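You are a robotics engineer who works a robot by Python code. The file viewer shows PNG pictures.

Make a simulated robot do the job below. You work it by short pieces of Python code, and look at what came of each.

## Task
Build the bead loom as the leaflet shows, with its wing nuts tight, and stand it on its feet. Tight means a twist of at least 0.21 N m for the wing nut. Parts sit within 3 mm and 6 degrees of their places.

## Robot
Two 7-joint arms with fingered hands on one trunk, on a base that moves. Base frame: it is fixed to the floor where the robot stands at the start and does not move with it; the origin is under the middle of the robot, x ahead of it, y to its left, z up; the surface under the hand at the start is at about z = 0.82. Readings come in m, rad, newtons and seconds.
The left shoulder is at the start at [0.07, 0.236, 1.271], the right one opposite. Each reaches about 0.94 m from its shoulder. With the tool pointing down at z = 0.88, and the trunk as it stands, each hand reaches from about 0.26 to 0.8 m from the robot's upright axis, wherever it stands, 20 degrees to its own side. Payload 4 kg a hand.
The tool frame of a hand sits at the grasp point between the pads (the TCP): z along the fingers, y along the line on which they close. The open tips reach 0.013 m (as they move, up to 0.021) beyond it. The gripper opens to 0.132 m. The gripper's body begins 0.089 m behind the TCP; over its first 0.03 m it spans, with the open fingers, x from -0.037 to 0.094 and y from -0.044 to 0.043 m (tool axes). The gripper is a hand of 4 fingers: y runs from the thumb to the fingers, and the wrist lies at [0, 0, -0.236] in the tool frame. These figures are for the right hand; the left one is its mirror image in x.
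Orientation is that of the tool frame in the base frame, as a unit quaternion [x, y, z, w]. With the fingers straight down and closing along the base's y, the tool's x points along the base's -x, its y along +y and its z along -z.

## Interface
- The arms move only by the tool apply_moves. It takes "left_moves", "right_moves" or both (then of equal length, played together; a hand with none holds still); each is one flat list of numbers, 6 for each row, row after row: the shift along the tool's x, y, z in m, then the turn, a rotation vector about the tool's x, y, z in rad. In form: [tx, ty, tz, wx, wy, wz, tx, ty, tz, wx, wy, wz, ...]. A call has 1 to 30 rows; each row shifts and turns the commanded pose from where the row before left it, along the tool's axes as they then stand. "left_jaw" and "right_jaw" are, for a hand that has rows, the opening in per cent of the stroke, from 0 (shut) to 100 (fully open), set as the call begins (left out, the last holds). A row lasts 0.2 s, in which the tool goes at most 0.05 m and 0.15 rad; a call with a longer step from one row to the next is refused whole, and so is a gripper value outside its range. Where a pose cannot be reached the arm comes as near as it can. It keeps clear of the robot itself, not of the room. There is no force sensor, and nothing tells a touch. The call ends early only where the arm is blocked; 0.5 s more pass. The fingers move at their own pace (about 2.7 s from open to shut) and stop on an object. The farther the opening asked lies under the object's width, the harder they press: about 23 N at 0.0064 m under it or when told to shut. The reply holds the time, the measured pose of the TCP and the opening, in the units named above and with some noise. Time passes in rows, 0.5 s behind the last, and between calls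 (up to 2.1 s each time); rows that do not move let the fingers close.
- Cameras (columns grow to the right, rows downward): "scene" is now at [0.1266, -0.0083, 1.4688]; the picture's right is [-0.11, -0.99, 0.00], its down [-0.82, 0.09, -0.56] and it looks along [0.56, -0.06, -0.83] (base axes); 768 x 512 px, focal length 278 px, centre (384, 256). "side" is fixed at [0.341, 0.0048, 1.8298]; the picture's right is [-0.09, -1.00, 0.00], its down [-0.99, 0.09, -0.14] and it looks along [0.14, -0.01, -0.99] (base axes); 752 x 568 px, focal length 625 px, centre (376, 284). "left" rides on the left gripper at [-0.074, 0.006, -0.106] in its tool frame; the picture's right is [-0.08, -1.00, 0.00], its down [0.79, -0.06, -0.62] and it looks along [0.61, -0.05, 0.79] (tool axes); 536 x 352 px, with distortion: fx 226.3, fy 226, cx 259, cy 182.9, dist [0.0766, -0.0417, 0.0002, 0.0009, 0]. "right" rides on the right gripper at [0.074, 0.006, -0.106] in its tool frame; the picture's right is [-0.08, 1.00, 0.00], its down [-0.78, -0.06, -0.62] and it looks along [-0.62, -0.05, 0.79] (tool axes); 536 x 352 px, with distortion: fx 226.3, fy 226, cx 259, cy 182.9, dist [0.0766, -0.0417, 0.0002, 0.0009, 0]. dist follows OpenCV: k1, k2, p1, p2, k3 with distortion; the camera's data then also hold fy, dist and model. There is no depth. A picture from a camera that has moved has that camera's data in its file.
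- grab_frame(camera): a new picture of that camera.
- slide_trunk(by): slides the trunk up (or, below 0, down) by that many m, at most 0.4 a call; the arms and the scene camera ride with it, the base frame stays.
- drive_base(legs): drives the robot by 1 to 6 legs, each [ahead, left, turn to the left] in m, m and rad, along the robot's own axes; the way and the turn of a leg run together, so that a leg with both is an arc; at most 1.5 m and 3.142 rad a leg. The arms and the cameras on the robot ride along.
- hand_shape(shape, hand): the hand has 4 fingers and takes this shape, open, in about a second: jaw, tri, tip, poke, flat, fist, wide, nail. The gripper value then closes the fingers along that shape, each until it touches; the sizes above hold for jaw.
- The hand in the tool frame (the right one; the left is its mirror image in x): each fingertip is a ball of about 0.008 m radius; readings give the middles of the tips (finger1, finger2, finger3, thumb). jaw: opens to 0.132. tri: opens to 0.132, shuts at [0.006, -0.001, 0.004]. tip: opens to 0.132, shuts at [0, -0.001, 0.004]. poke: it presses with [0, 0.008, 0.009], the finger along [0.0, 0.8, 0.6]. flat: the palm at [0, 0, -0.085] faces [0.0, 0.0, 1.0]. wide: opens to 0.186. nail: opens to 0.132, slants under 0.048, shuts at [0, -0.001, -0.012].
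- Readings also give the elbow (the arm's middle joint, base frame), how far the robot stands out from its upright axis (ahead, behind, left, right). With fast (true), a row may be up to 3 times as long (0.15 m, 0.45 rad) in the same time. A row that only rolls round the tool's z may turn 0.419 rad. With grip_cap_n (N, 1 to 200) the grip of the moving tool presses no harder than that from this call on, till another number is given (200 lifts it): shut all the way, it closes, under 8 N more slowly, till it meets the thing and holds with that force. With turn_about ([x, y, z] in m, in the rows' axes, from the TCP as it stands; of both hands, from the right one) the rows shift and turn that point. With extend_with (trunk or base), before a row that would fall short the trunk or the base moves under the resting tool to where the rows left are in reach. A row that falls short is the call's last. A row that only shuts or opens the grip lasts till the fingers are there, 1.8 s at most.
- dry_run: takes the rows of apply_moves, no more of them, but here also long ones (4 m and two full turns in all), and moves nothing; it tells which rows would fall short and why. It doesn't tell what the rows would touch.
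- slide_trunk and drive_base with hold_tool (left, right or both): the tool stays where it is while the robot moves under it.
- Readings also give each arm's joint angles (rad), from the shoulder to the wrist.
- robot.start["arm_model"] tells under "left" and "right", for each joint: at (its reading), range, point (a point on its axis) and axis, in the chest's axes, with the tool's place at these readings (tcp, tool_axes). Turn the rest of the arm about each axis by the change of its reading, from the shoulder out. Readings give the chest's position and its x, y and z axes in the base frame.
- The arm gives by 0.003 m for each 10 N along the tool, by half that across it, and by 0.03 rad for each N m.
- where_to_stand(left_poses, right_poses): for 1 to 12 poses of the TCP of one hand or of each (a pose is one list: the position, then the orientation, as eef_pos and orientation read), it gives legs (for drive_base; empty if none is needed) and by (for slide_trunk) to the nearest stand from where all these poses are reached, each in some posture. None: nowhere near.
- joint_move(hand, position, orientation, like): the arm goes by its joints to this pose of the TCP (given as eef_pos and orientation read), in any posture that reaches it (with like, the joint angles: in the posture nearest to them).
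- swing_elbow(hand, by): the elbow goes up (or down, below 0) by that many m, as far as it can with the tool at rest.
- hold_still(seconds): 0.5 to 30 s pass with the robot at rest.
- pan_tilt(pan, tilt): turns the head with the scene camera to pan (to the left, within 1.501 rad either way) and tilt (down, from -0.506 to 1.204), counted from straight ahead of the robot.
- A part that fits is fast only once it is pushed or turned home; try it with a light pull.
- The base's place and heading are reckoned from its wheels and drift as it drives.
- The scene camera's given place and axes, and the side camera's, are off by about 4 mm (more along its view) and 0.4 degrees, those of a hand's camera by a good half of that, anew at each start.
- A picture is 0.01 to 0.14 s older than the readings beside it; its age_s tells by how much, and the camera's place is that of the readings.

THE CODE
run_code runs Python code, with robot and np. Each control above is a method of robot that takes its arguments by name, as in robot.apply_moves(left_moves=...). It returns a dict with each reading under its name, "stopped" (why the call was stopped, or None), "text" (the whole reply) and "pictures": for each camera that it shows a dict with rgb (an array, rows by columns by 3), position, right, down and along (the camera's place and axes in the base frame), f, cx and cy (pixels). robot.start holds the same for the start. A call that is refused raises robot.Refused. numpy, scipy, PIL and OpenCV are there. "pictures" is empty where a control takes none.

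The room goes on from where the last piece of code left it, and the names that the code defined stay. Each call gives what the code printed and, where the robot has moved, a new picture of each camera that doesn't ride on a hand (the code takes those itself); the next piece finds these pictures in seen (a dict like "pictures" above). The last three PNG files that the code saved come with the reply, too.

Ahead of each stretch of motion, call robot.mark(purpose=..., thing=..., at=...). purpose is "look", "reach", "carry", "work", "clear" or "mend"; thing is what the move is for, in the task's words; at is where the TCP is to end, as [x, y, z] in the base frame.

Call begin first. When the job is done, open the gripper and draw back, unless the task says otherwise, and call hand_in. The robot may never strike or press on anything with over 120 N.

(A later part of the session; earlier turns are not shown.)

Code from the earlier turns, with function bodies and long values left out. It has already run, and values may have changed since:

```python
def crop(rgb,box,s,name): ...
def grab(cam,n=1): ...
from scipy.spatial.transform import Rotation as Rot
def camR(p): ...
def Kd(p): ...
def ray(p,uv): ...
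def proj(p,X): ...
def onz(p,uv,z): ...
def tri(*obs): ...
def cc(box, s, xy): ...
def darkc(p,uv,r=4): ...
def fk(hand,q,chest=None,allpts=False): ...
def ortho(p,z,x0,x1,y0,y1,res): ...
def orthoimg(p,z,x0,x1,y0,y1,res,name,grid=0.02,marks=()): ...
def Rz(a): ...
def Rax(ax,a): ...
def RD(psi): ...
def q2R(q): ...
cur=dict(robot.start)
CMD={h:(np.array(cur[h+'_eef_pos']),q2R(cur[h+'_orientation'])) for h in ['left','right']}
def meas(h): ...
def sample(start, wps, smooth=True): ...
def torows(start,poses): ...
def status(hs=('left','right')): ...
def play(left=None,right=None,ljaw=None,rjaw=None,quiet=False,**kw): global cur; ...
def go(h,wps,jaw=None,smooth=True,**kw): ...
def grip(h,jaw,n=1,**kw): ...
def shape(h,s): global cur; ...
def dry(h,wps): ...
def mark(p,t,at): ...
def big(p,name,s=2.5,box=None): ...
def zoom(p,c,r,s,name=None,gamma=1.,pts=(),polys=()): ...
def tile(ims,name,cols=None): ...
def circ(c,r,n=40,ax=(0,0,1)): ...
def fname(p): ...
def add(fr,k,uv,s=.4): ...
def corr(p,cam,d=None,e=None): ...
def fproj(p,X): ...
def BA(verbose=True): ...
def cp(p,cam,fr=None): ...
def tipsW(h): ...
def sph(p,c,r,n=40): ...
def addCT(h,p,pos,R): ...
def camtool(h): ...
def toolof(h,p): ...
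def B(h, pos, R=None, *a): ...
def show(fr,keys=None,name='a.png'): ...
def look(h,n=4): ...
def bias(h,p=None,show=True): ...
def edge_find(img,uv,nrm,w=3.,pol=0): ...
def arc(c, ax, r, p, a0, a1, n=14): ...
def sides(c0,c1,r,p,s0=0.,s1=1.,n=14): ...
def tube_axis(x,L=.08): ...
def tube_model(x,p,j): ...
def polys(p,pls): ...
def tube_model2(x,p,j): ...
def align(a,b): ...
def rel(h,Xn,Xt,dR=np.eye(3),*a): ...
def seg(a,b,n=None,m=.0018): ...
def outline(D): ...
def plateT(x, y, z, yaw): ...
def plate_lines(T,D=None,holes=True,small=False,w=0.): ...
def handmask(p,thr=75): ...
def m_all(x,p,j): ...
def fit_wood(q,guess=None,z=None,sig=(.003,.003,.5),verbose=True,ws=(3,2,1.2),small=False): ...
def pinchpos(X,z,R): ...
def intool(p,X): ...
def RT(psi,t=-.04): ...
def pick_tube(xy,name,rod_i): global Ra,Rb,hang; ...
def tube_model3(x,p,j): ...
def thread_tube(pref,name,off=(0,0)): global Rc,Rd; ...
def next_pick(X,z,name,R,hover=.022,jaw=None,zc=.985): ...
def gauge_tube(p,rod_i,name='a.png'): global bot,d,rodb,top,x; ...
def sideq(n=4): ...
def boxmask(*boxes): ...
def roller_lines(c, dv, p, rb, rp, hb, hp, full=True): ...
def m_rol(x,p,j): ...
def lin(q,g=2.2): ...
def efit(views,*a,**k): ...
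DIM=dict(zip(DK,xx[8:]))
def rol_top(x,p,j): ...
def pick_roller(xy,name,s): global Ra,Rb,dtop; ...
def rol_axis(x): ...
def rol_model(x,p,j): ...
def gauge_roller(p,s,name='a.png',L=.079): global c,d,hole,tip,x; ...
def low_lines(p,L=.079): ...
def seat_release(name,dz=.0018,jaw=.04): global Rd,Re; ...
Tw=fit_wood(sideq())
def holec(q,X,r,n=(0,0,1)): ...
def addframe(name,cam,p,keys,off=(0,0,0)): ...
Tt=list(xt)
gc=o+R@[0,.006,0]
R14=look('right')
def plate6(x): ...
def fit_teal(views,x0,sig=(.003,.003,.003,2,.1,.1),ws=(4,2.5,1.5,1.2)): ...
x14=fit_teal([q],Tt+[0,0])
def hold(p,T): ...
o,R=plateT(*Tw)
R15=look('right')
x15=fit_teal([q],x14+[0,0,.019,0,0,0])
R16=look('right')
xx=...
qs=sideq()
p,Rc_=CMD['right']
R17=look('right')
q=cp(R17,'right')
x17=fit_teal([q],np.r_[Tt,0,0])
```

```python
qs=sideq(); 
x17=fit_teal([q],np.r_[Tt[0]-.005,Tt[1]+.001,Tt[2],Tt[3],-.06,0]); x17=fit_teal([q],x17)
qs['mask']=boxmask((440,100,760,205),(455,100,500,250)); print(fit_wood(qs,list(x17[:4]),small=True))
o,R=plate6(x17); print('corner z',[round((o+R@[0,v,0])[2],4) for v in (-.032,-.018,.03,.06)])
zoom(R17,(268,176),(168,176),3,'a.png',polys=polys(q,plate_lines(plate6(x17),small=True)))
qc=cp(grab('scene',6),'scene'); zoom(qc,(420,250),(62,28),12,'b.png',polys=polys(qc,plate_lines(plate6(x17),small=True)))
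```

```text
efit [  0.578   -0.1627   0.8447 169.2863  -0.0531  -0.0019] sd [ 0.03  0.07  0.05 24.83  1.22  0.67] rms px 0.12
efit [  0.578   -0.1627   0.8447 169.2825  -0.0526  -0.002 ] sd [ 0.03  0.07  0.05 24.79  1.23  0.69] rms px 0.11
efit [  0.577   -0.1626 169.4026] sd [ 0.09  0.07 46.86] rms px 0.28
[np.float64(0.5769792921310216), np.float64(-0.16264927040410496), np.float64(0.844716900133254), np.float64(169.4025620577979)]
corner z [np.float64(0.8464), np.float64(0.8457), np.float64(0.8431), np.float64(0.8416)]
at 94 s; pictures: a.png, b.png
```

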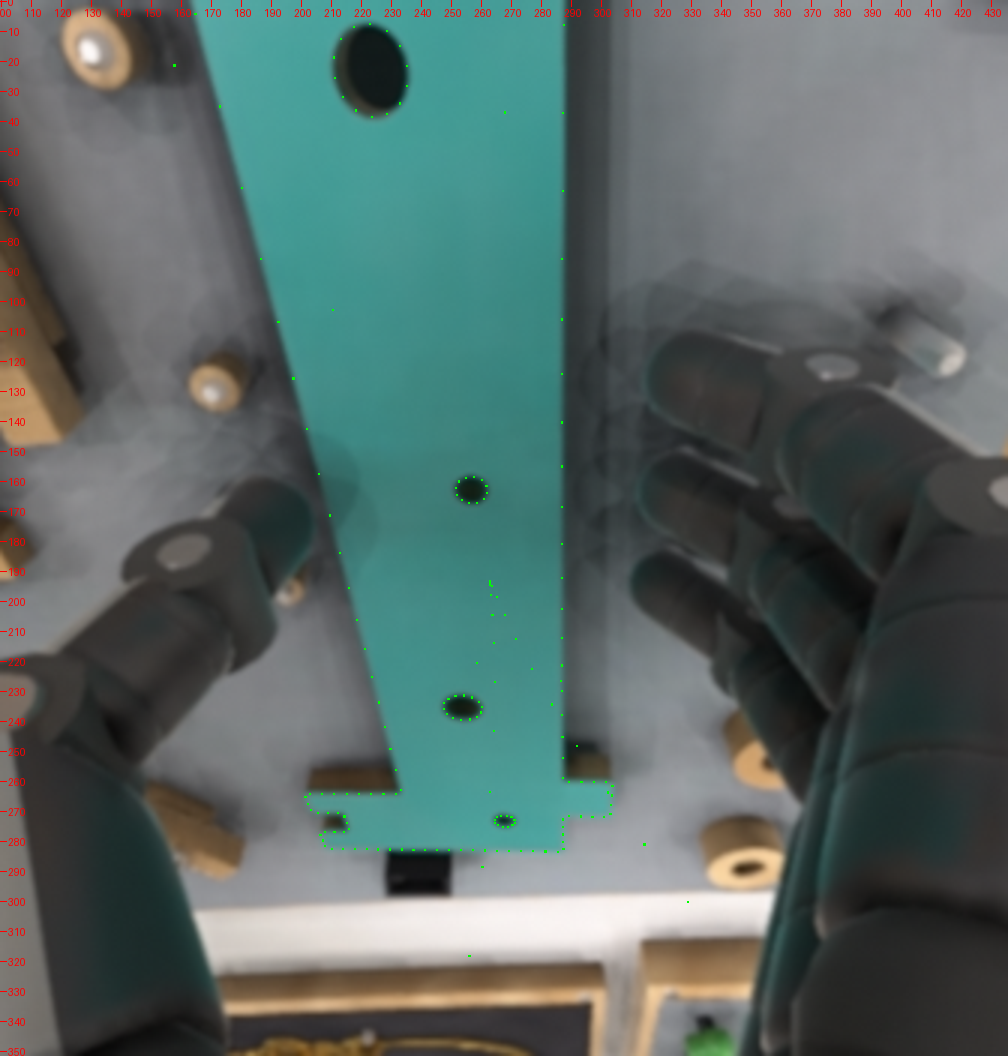

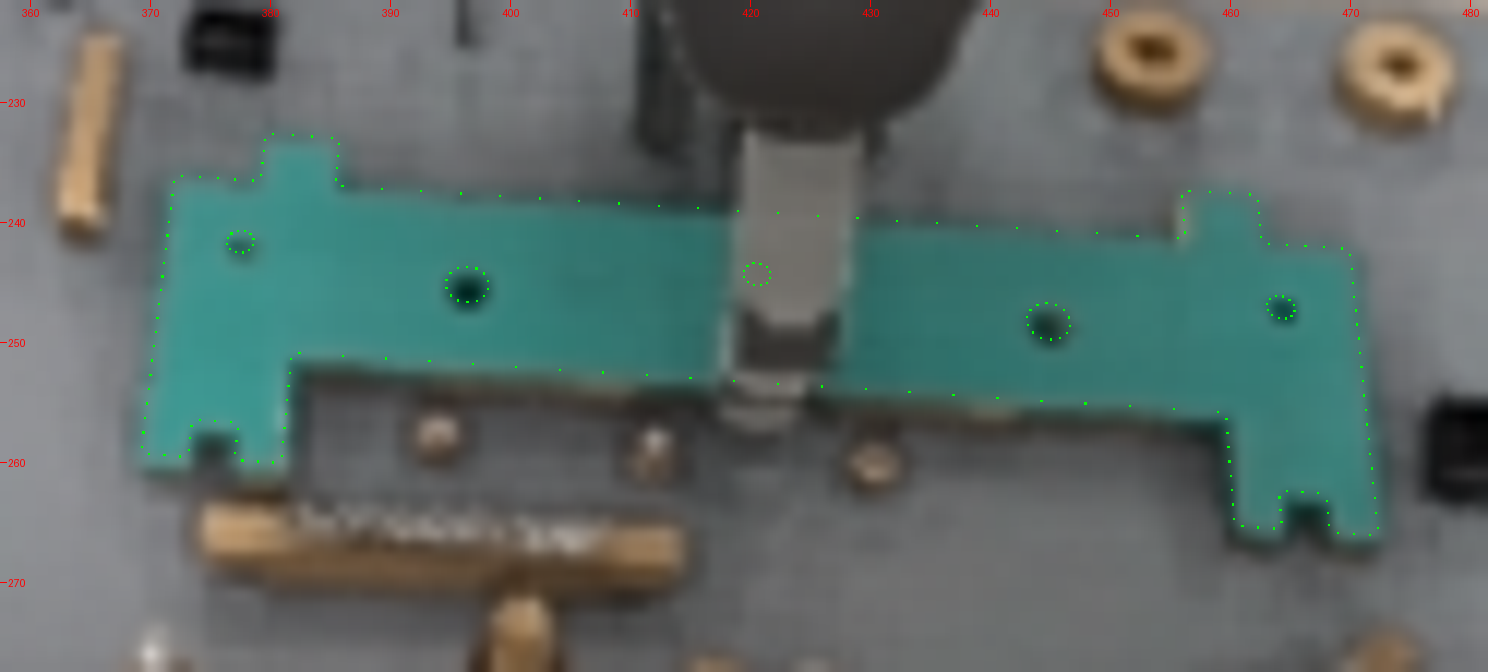

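```python
o,R=plate6(x17); Rt_=RD(x17[3]+90-360); Rt_=Rax(Rt_[:,0],1)@Rt_ if False else Rt_@Rot.from_rotvec([-.05,0,0]).as_matrix()
print('thumb dz',(Rt_@[0,-.03,0])[2])
gc=o+R@[0,.006,0]; tg=np.r_[gc[:2],.8432]+Rt_[:,1]*[1,1,0]*.0012
assert (Rt_@[0,-.03,0])[2]<0
go('right',[B('right',tg+[0,0,.008],Rt_,.004,.03),B('right',tg,Rt_,.003)],smooth=False)
R18=look('right');bias('right',R18); print(cur['right_fingertips'])
grip('right',0,grip_cap_n=10)
R19=look('right');bias('right',R19); print(cur['right_fingertips'])
q=cp(R19,'right'); x19=fit_teal([q],x17); print(hold(R19,plate6(x19)))
tile([zoom(R18,(262,160),(100,70),4),zoom(R19,(262,160),(100,70),4)],'a.png')
```

```text
thumb dz -0.0014993750781203499
right t=94.9 pos [ 0.5713 -0.1621  0.8452] err mm [-1.6 -0.8  2. ] rot mrad [ 2.2 -1.7  2. ] open 0.0602 q [1.627, 0.463, -2.019, 1.531, -1.131, 0.016, 2.827]
right tool [ 0.5724 -0.1617  0.8447] bias mm [-0.5  -0.4   1.43] mrad [ 1.6 -0.9  4.8] cam-eef [1.8 0.6 0.3]
[[0.0231, 0.0379, 0.0058], [-0.0002, 0.039, 0.0063], [-0.0233, 0.0377, 0.0052], [-0.0004, -0.0405, 0.0027]]
right t=96.6 pos [ 0.5708 -0.162   0.8451] err mm [-2.1 -0.7  1.9] rot mrad [2.6 4.  7.6] open 0.0452 q [1.627, 0.463, -2.018, 1.529, -1.133, 0.021, 2.824]
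right tool [ 0.5723 -0.1616  0.8448] bias mm [-0.65 -0.21  1.55] mrad [1.7 3.8 6.4] cam-eef [2.6 0.9 0. ]
[[0.0232, 0.0247, 0.0049], [0.0005, 0.0231, 0.0046], [-0.023, 0.0236, 0.0048], [0.0001, -0.039, 0.002]]
efit [  0.5768  -0.1685   0.8389 168.6259  -0.0418   0.0134] sd [ 0.12  0.54  0.62 70.39  1.99  3.24] rms px 0.21
(array([-0.006 ,  0.0054,  0.0061]), array([[ 0.9997,  0.0156,  0.016 ],
       [ 0.0155, -0.9999,  0.0054],
       [ 0.0161, -0.0051, -0.9999]]))
at 97 s; pictures: scene, side, a.png
```

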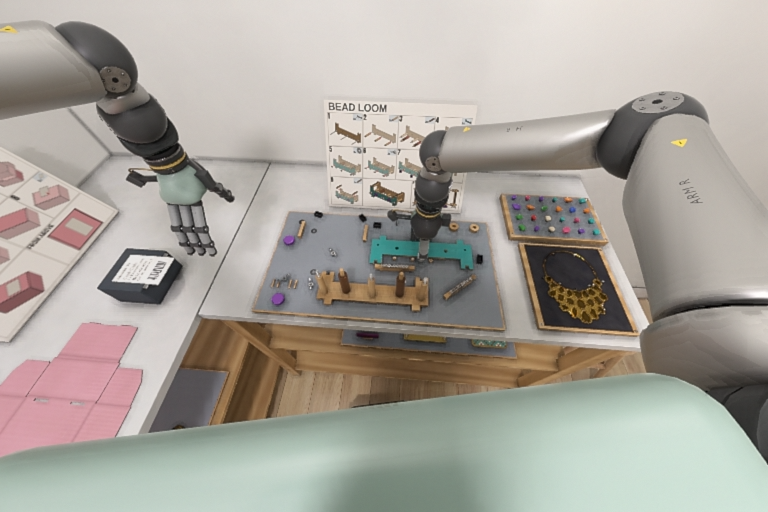

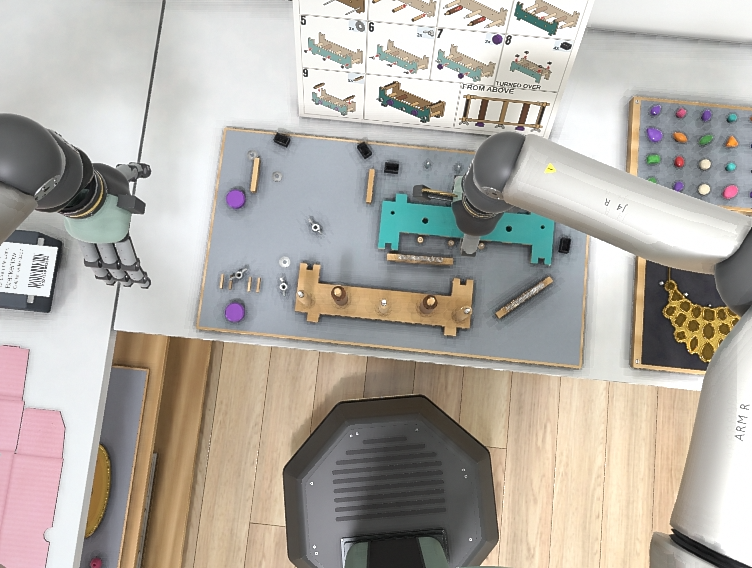

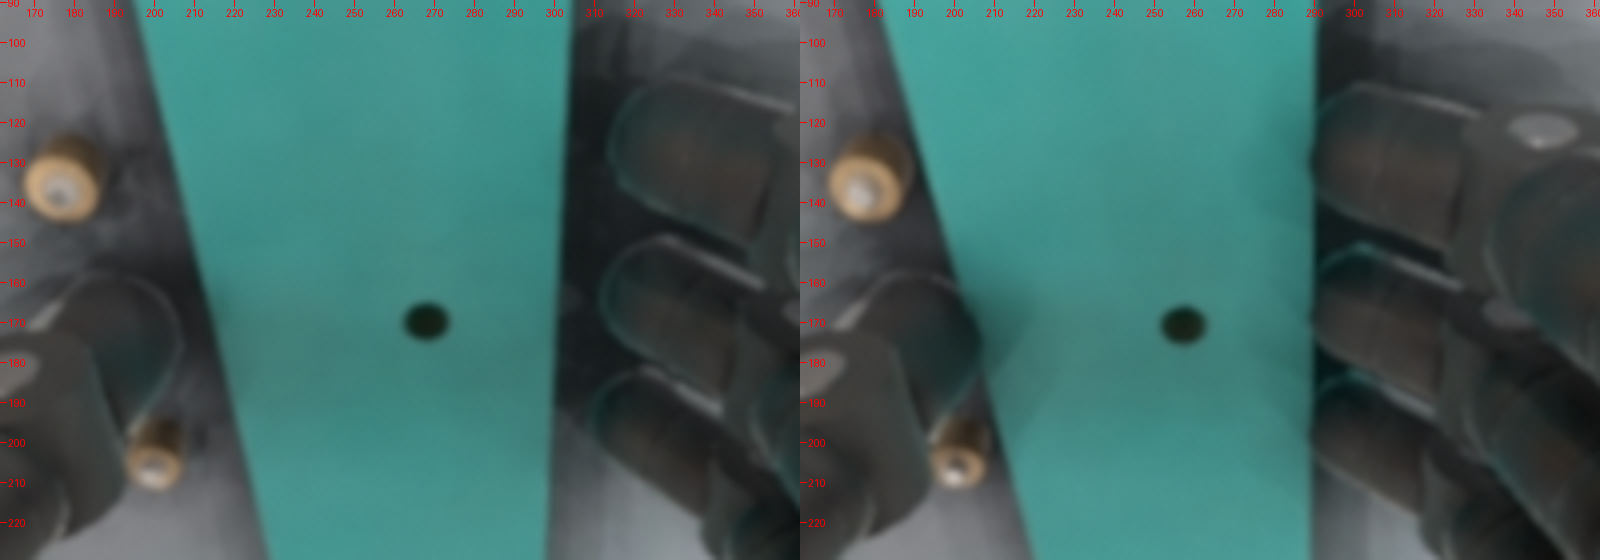

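```python
p,Rc_=CMD['right']; go('right',[(p+[0,0,.018],None,.004)])
R20=look('right');bias('right',R20); print(cur['right_fingertips'])
q=cp(R20,'right'); T=np.array(cur['right_fingertips']); yc=(T[:3,1].mean()+T[3,1])/2
def teal_guess(p,yc,zt=-.0005):
    t,R=p['tool']; o=t+R@[-.0005,yc+.0065,zt]; Rp=R@np.diag([1.,-1,-1]); yaw=np.degrees(np.arctan2(Rp[1,1],Rp[0,1]))
    rv=Rot.from_matrix(plateT(0,0,0,yaw)[1].T@Rp).as_rotvec(); return np.r_[o,yaw,rv[:2]]
x20=fit_teal([q],teal_guess(R20,yc)); x20=fit_teal([q],x20); print(hold(R20,plate6(x20)))
zoom(R20,(268,176),(168,176),3,'a.png',polys=polys(q,plate_lines(plate6(x20),small=True)))
```

```text
right t=98.1 pos [ 0.5717 -0.1631  0.8612] err mm [-1.2 -1.8 -0. ] rot mrad [ 0.6 -3.   4.8] open 0.0437 q [1.637, 0.469, -2.009, 1.546, -1.143, 0.014, 2.836]
right tool [ 0.5729 -0.162   0.8617] bias mm [-0.06 -0.7   0.5 ] mrad [ 0.9 -3.8  5.7] cam-eef [2.4 1.6 0.3]
[[0.0232, 0.0247, 0.0049], [0.0005, 0.0231, 0.0046], [-0.023, 0.0236, 0.0048], [0.0005, -0.0383, 0.0029]]
efit [  0.5727  -0.1621   0.8607 169.422   -0.0521  -0.0019] sd [ 0.05  0.13  0.14 26.59  1.62  0.98] rms px 0.22
efit [  0.5727  -0.1621   0.8607 169.4261  -0.0521  -0.0018] sd [ 0.05  0.13  0.14 26.58  1.63  1.  ] rms px 0.22
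(array([-0.0001, -0.0002,  0.001 ]), array([[ 1.    ,  0.0013,  0.0008],
       [ 0.0013, -1.    ,  0.0024],
       [ 0.0008, -0.0024, -1.    ]]))
at 98 s; pictures: scene, side, a.png
```

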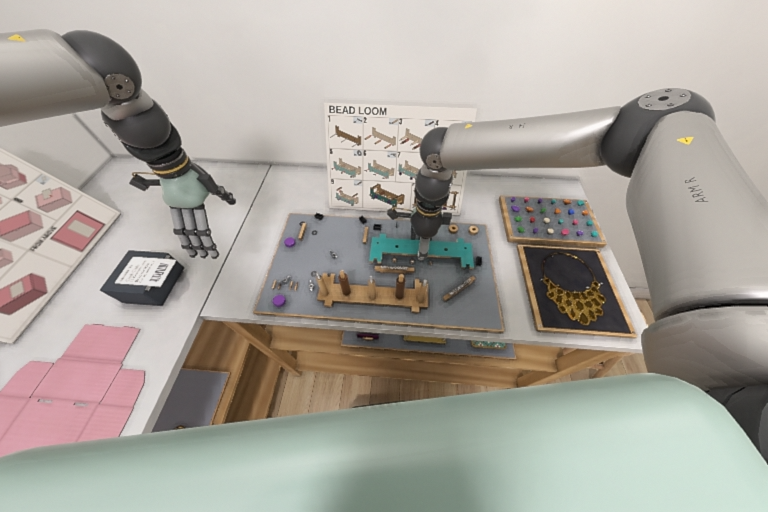

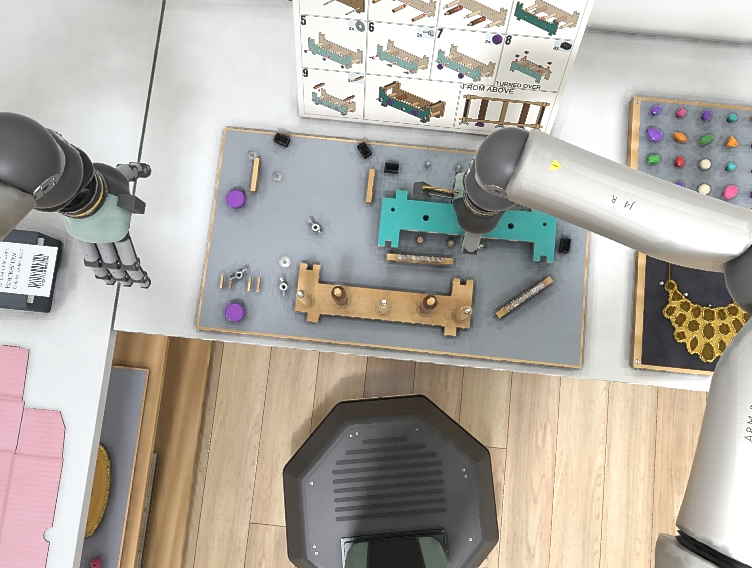

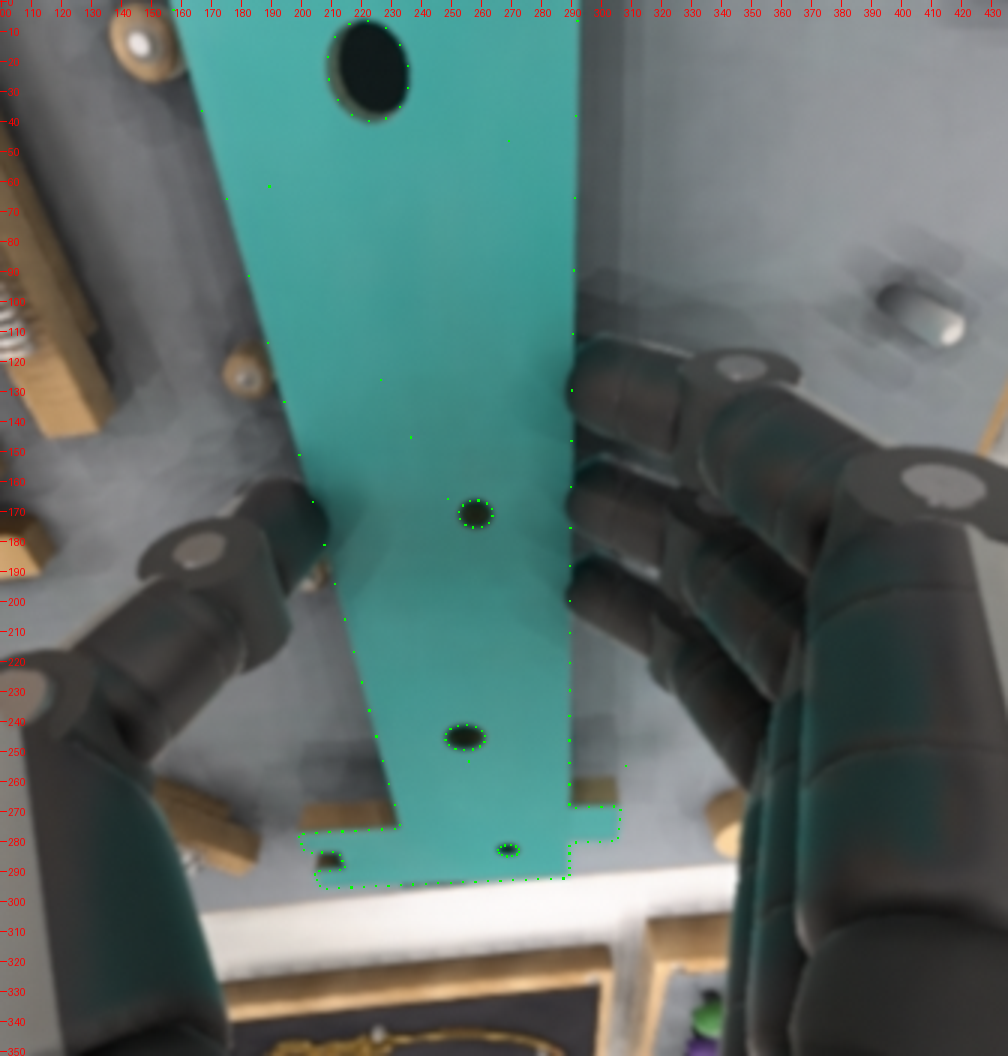

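```python
HT=hold(R20,plate6(x20))
def tool_for(T,H): R=T[1]@H[1].T; return T[0]-R@H[0],R
Tw=fit_wood(sideq()); 
o,R=plateT(Tw[0],Tw[1],.957,Tw[3]); tg,Rtg=tool_for((o,R),HT)
p,Rn=R20['tool']; mark('carry','teal side',tg-[0,0,.026])
psi0=Tt[3]+90-360
wps=[B('right',p+[0,0,.05],None,.018),B('right',np.r_[p[:2],.975],RD(psi0+12),.03,.12)]
for f in (.33,.66): wps.append(B('right',np.r_[p[:2]+(tg-p)[:2]*f,.982],RD(psi0+12+168*f),.03,.14))
wps+=[B('right',tg+[0,0,.018],Rtg,.03,.14),B('right',tg,Rtg,.006)]
go('right',wps)
R21=look('right',6);bias('right',R21); L21=look('left',6); print(cur['right_fingertips'])
q=cp(R21,'right'); x21=fit_teal([q],np.r_[o,Tw[3],0,0]); x21=fit_teal([q],x21); print(hold(R21,plate6(x21)))
zoom(R21,(268,176),(168,176),3,'a.png',polys=polys(q,plate_lines(plate6(x21),small=True)))
ql=cp(L21,'left'); zoom(L21,(215,265),(60,85),7,'b.png',polys=polys(ql,plate_lines(plate6(x21),small=True)+plate_lines(plateT(*Tw))))
```

```text
efit [  0.4389  -0.0128 -10.5377] sd [ 0.07  0.08 42.35] rms px 0.33
right t=105.4 pos [ 0.4362 -0.0123  0.9565] err mm [-2.5 -0.1 -1. ] rot mrad [-0.2 -0.   1.3] open 0.0437 q [2.047, 0.141, -2.114, 1.955, -0.97, 0.274, 0.379]
right tool [ 0.4378 -0.0124  0.9574] bias mm [-0.87 -0.19 -0.16] mrad [0.2 0.3 1.7] cam-eef [2.6 0.  0.9]
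[[0.0232, 0.0247, 0.0049], [0.0005, 0.0231, 0.0046], [-0.023, 0.0236, 0.0048], [0.0005, -0.0368, 0.0029]]
efit [  0.438   -0.0122   0.9564 -10.6167  -0.0003  -0.0039] sd [ 0.05  0.12  0.13 24.35  1.58  0.84] rms px 0.09
efit [  0.438   -0.0122   0.9564 -10.6211  -0.0003  -0.004 ] sd [ 0.04  0.11  0.13 24.33  1.58  0.84] rms px 0.09
(array([-0.0002, -0.0001,  0.001 ]), array([[ 1.    ,  0.0016, -0.0025],
       [ 0.0017, -1.    ,  0.0042],
       [-0.0025, -0.0042, -1.    ]]))
at 105 s; pictures: scene, side, a.png, b.png
```

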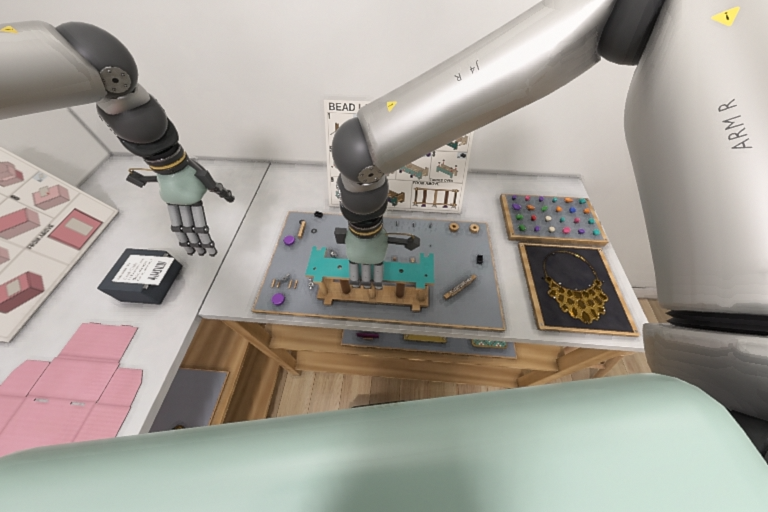

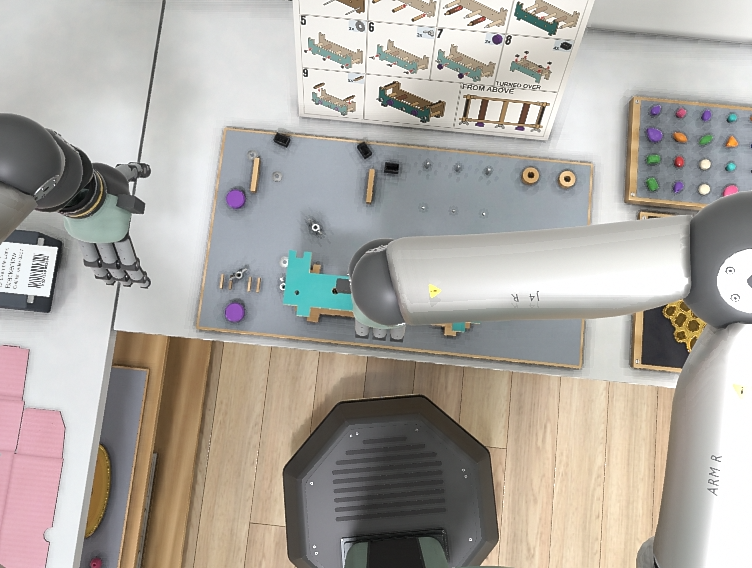

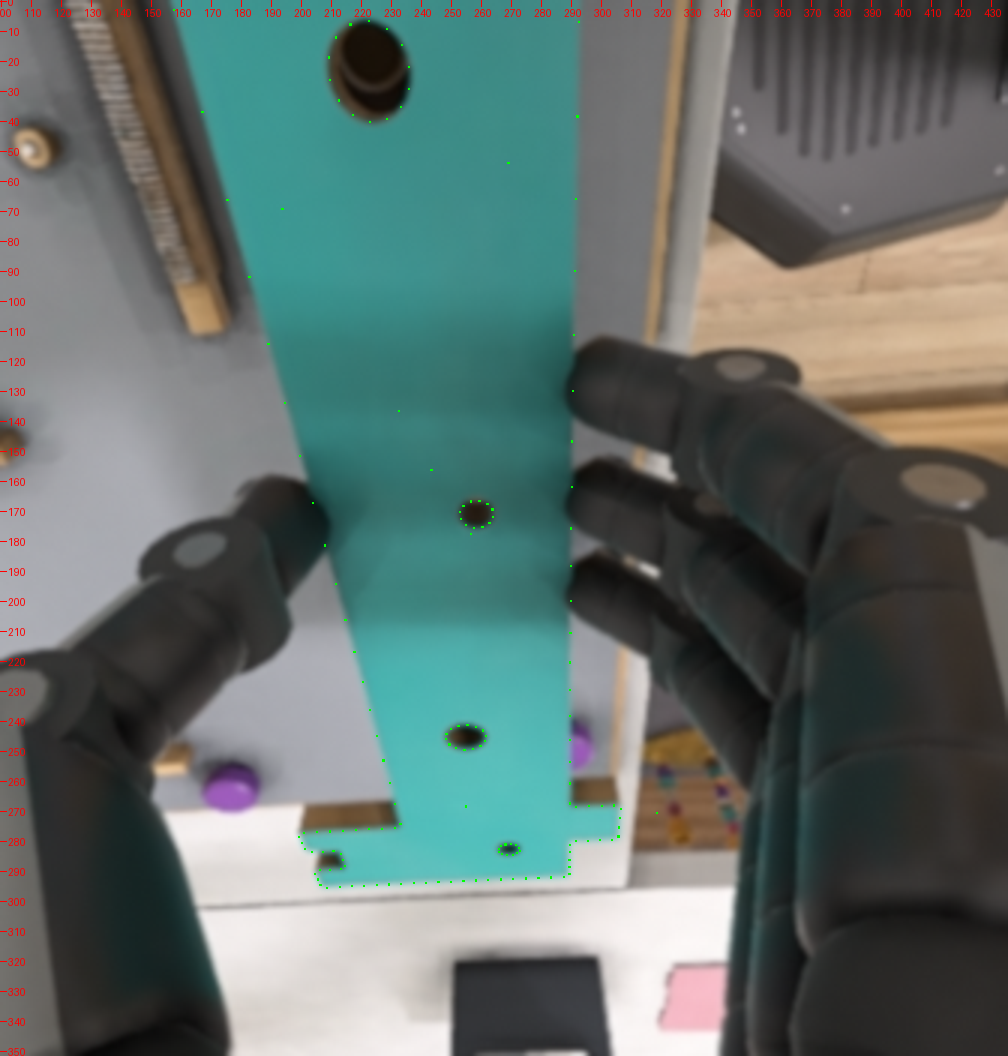

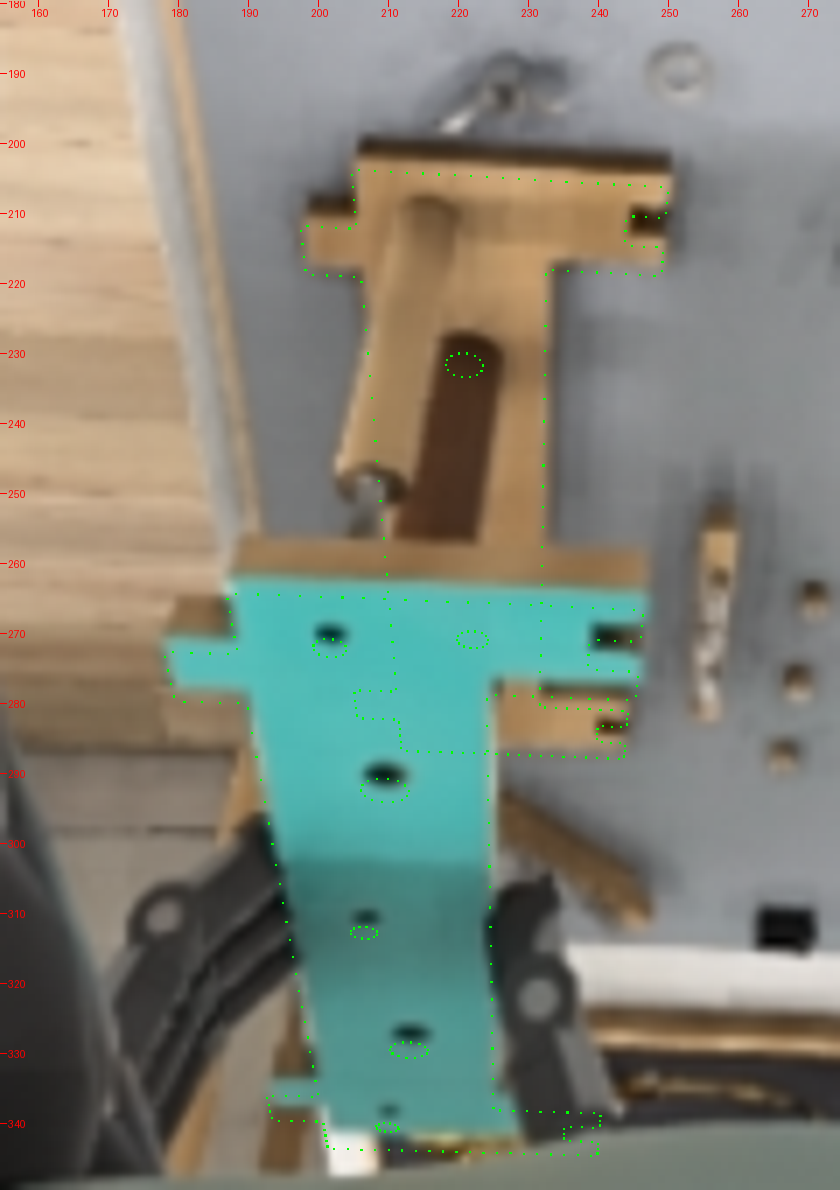

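```python
o,R=plate6(x21); hR=o+R@[DIM['ru'],DIM['rv'],0]
ow,Rw=plateT(*Tw); pinR=ow+Rw@[DIM['ru'],DIM['rv'],.1]
R21b=look('right',16); q=cp(R21b,'right')
im1=zoom(R21b,(223,22),22,16,gamma=.5,polys=polys(q,[circ(hR,.0052),circ(hR-[0,0,.01],.0052,20)]))
im2=zoom(R21b,(223,22),22,16,gamma=.5,polys=polys(q,[circ(pinR,.004),circ(pinR-[0,0,.001],.005,20)]))
tile([im1,im2],'a.png'); print(hR,pinR)
qs=sideq(8); qc=cp(grab('scene',8),'scene')
zoom(qs,(318,288),(45,42),12,'b.png',polys=polys(qs,plate_lines((o,R),small=True)+plate_lines((ow,Rw))))
zoom(qc,(372,280),(72,38),11,'c.png',polys=polys(qc,plate_lines((o,R),small=True)+plate_lines((ow,Rw))))
```

```text
[ 0.4334 -0.0804  0.9567] [ 0.4344 -0.081   0.9412]
at 105 s; pictures: a.png, b.png, c.png
```

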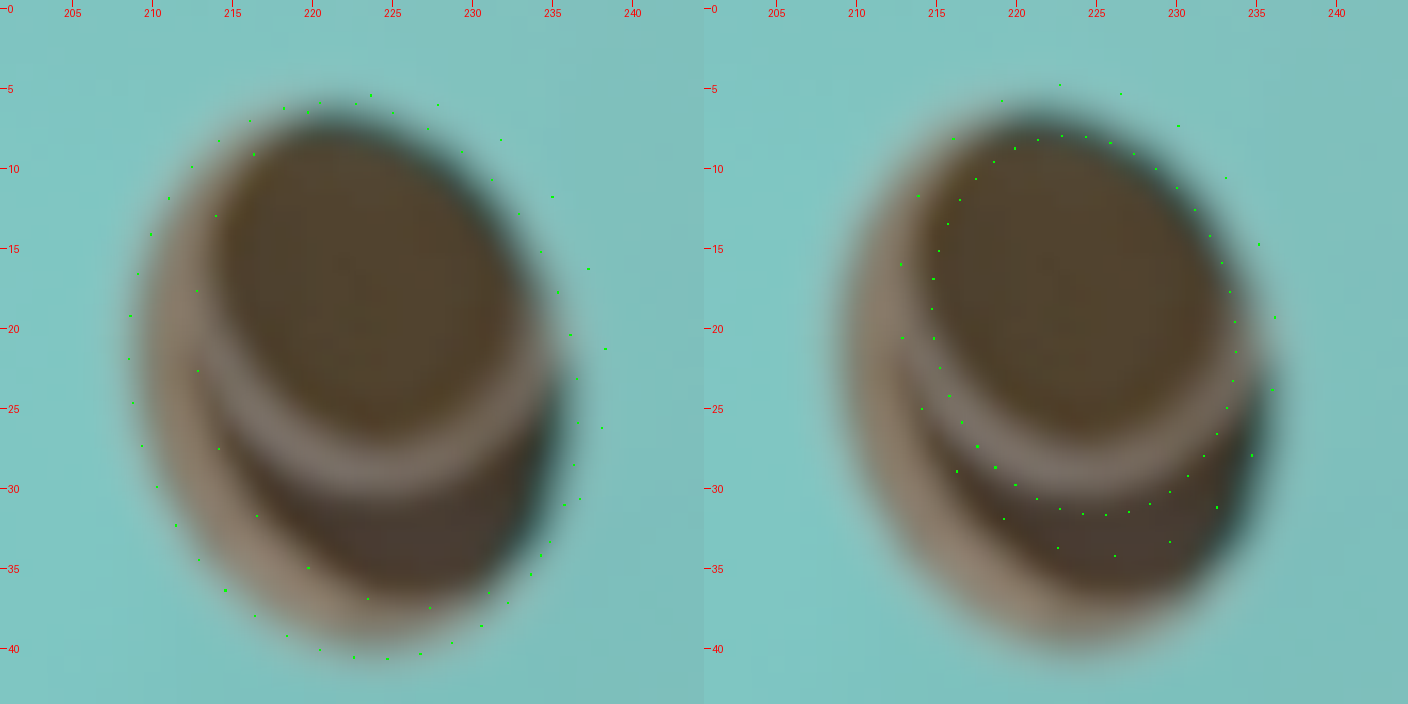

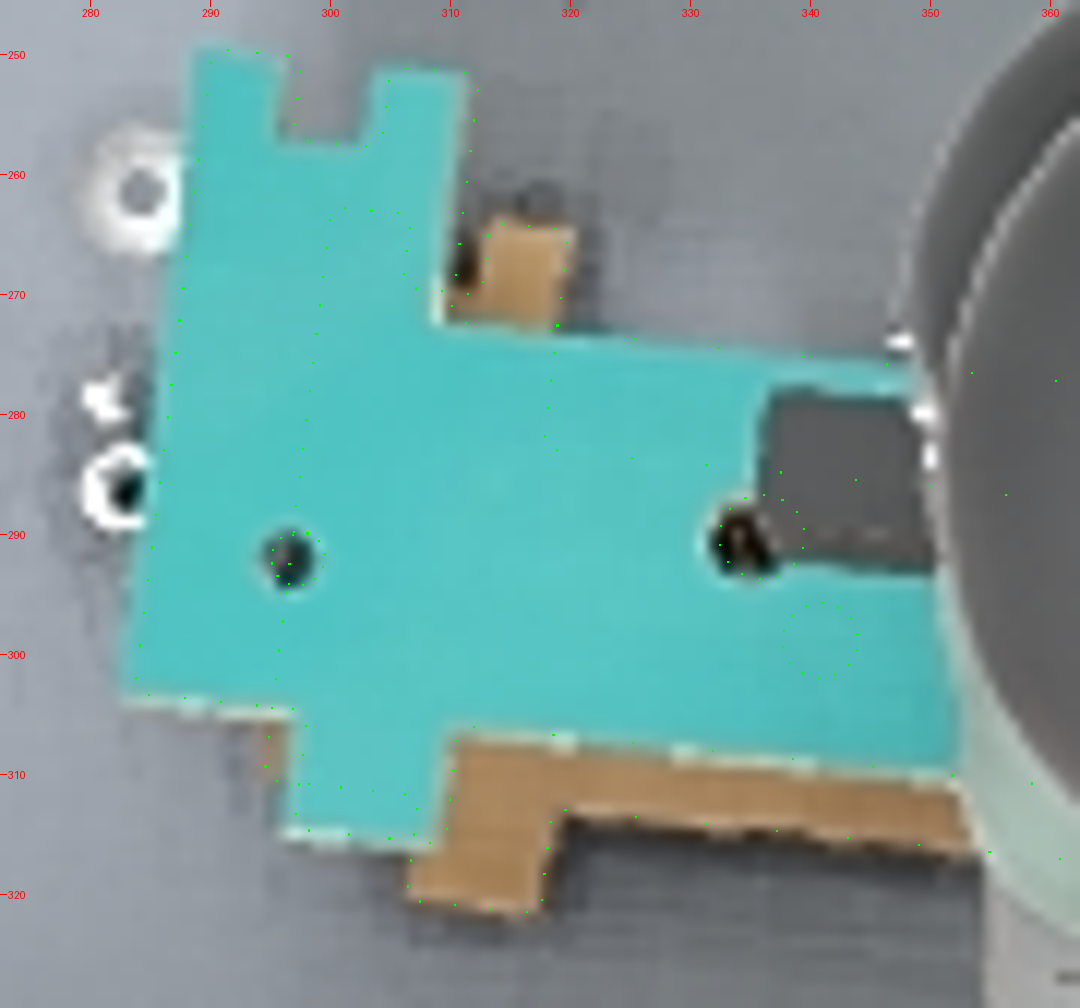

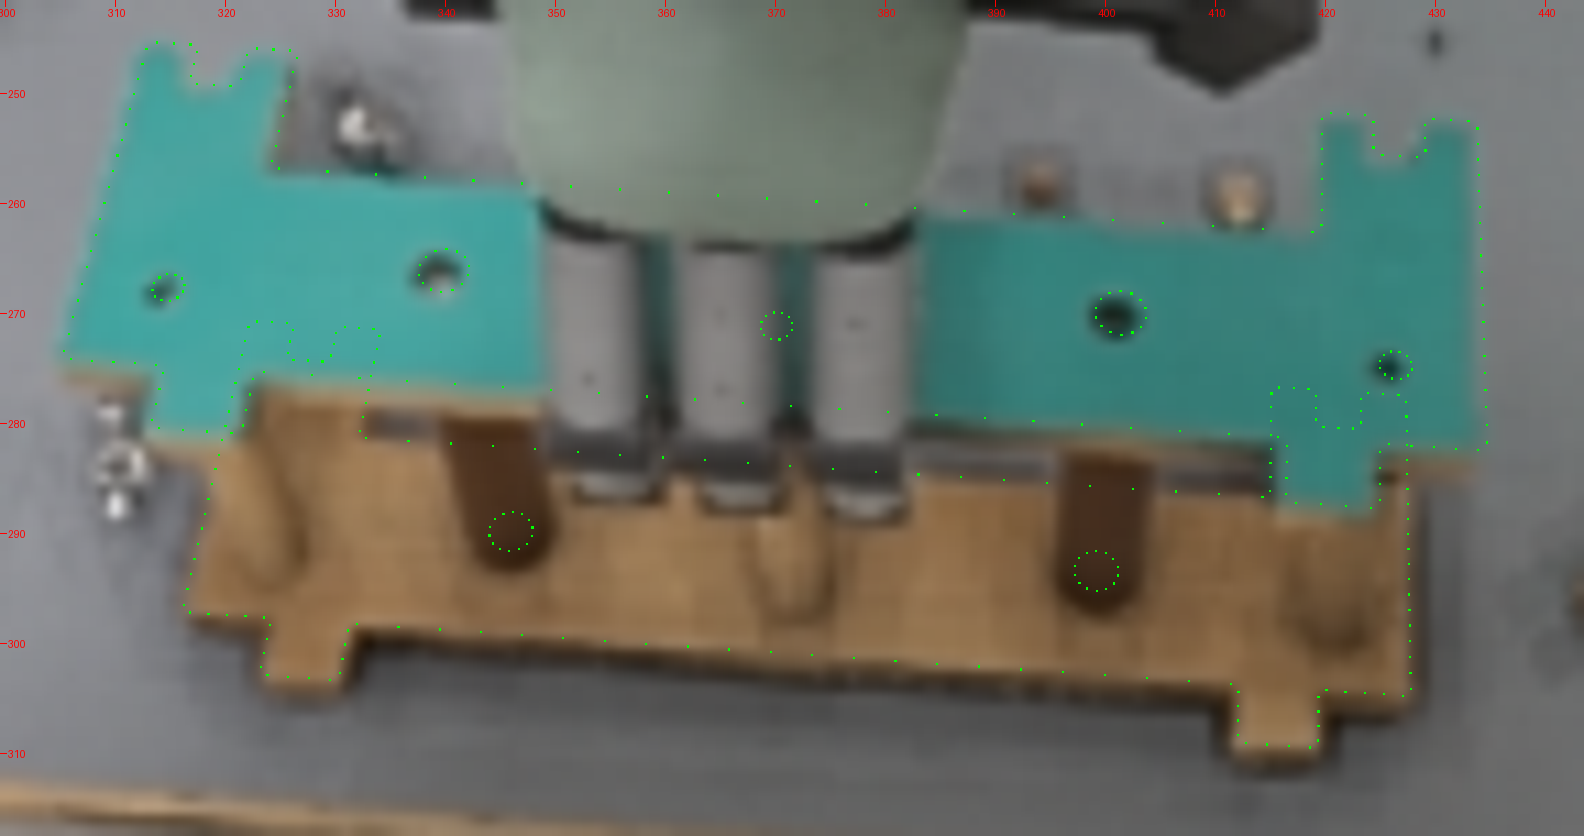

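```python
def teal_rel(off,dz):
    o,R=plate6(xT); Rw_=plateT(0,0,0,xT[3])[1]; dR=Rw_@R.T
    return rel('right',o,o+np.r_[off,dz],dR)
xT=x21
w=teal_rel([.001,-.002],-.003); go('right',[w+(.002,)],smooth=False)
R22=look('right',12);bias('right',R22); q=cp(R22,'right'); xT=fit_teal([q],x21+[.001,-.002,-.003,0,0,.003]); print(hold(R22,plate6(xT)))
o,R=plate6(xT); hR=o+R@[DIM['ru'],DIM['rv'],0]; pin=np.r_[hR[:2],.9412]
tile([zoom(R22,(223,22),22,16,gamma=.5),zoom(R22,(223,22),22,16,gamma=.5,polys=polys(q,[circ(pin,.004),circ(pin-[0,0,.001],.005,20)]))],'a.png')
```

```text
right t=106.1 pos [ 0.4374 -0.0137  0.9549] err mm [-2.3  0.5  0.4] rot mrad [-4.1  1.   1.3] open 0.0437 q [2.042, 0.147, -2.119, 1.955, -0.969, 0.267, 0.374]
right tool [ 0.4385 -0.0143  0.9545] bias mm [-1.24 -0.05 -0.02] mrad [-4.8  1.6  1.6] cam-eef [ 1.5 -0.7 -0.8]
efit [  0.4386  -0.0143   0.9536 -10.6262  -0.0009  -0.0051] sd [ 0.05  0.14  0.13 24.59  1.58  0.82] rms px 0.09
(array([ 0.    , -0.0001,  0.0009]), array([[ 1.    ,  0.0016, -0.0025],
       [ 0.0016, -1.    ,  0.0037],
       [-0.0025, -0.0037, -1.    ]]))
at 106 s; pictures: scene, side, a.png
```

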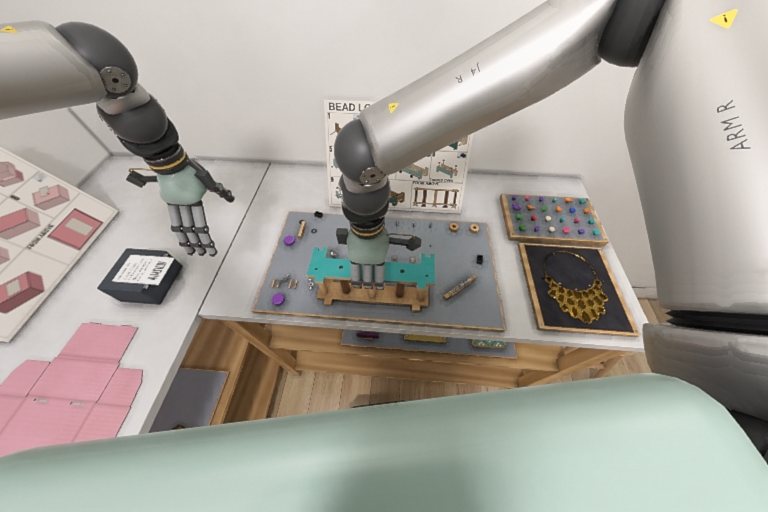

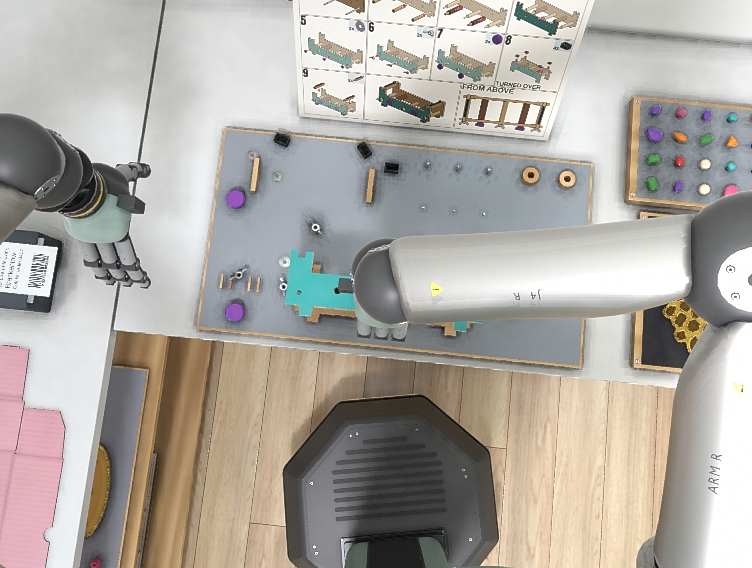

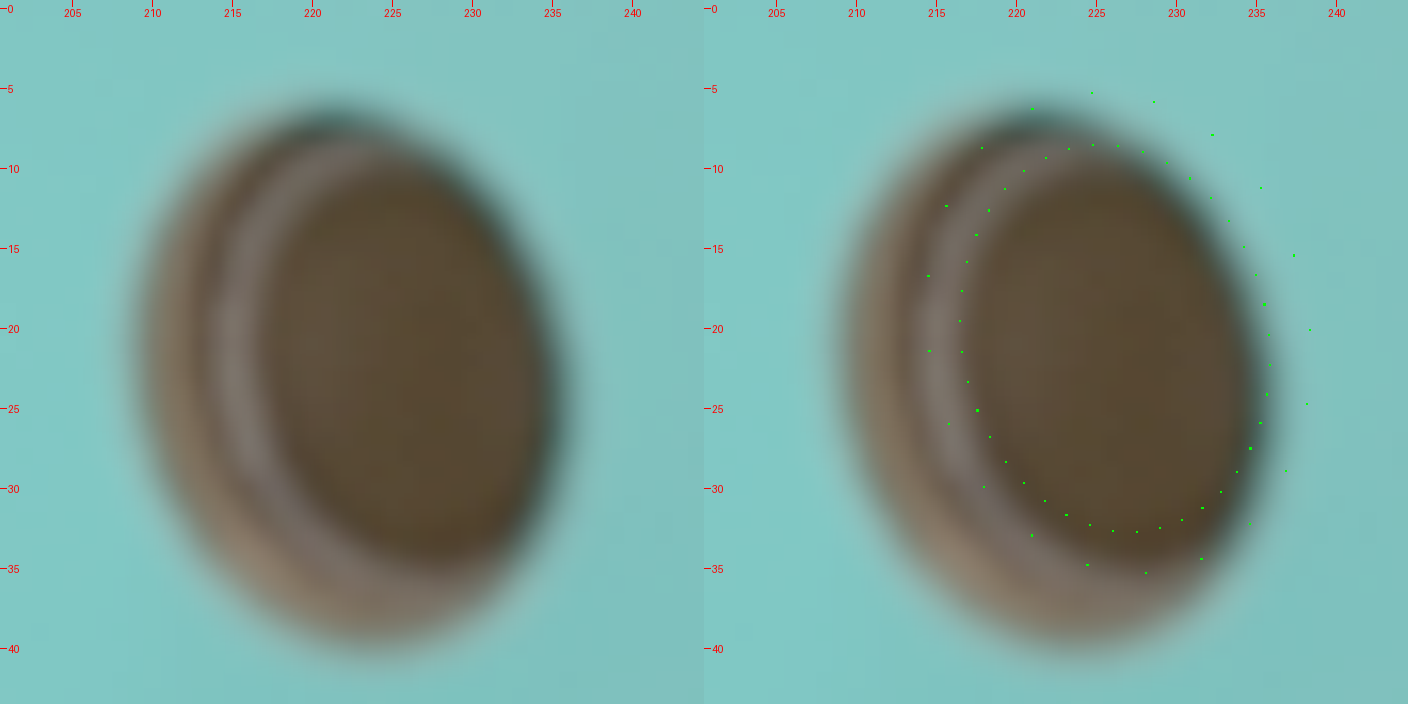

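```python
w0=teal_rel([-.0001,.0006],-.001); w1=teal_rel([-.0001,.0006],-.009)
go('right',[w0+(.002,),w1+(.0016,)],smooth=False)
R23=look('right',6);bias('right',R23); q=cp(R23,'right'); xT=fit_teal([q],xT+[0,.0006,-.009,0,0,.003]); print(hold(R23,plate6(xT))); print(cur['right_fingertips'])
L23=look('left')
tile([zoom(R23,(250,150),(80,150),3),zoom(L23,(215,265),(60,75),6)],'a.png')
```

```text
right t=107.6 pos [ 0.4393 -0.0141  0.944 ] err mm [-0.3 -0.5 -1.6] rot mrad [-1.  -3.6  1.3] open 0.0442 q [2.023, 0.145, -2.128, 1.957, -0.958, 0.236, 0.375]
right tool [ 0.4389 -0.0141  0.9449] bias mm [-0.67 -0.45 -0.65] mrad [-2.6 -3.8  1. ] cam-eef [-0.6 -0.1  0.9]
efit [  0.4396  -0.0141   0.9444 -10.7706  -0.0196  -0.0007] sd [ 0.03  0.06  0.09 23.03  1.51  0.7 ] rms px 0.14
(array([-0.0001, -0.0006,  0.0005]), array([[ 1.    ,  0.0037, -0.0063],
       [ 0.0035, -0.9998, -0.0209],
       [-0.0063,  0.0209, -0.9998]]))
[[0.0224, 0.0221, 0.0049], [0.0001, 0.023, 0.0051], [-0.0227, 0.0229, 0.0052], [-0.0002, -0.0379, 0.0039]]
at 108 s; pictures: scene, side, a.png
```

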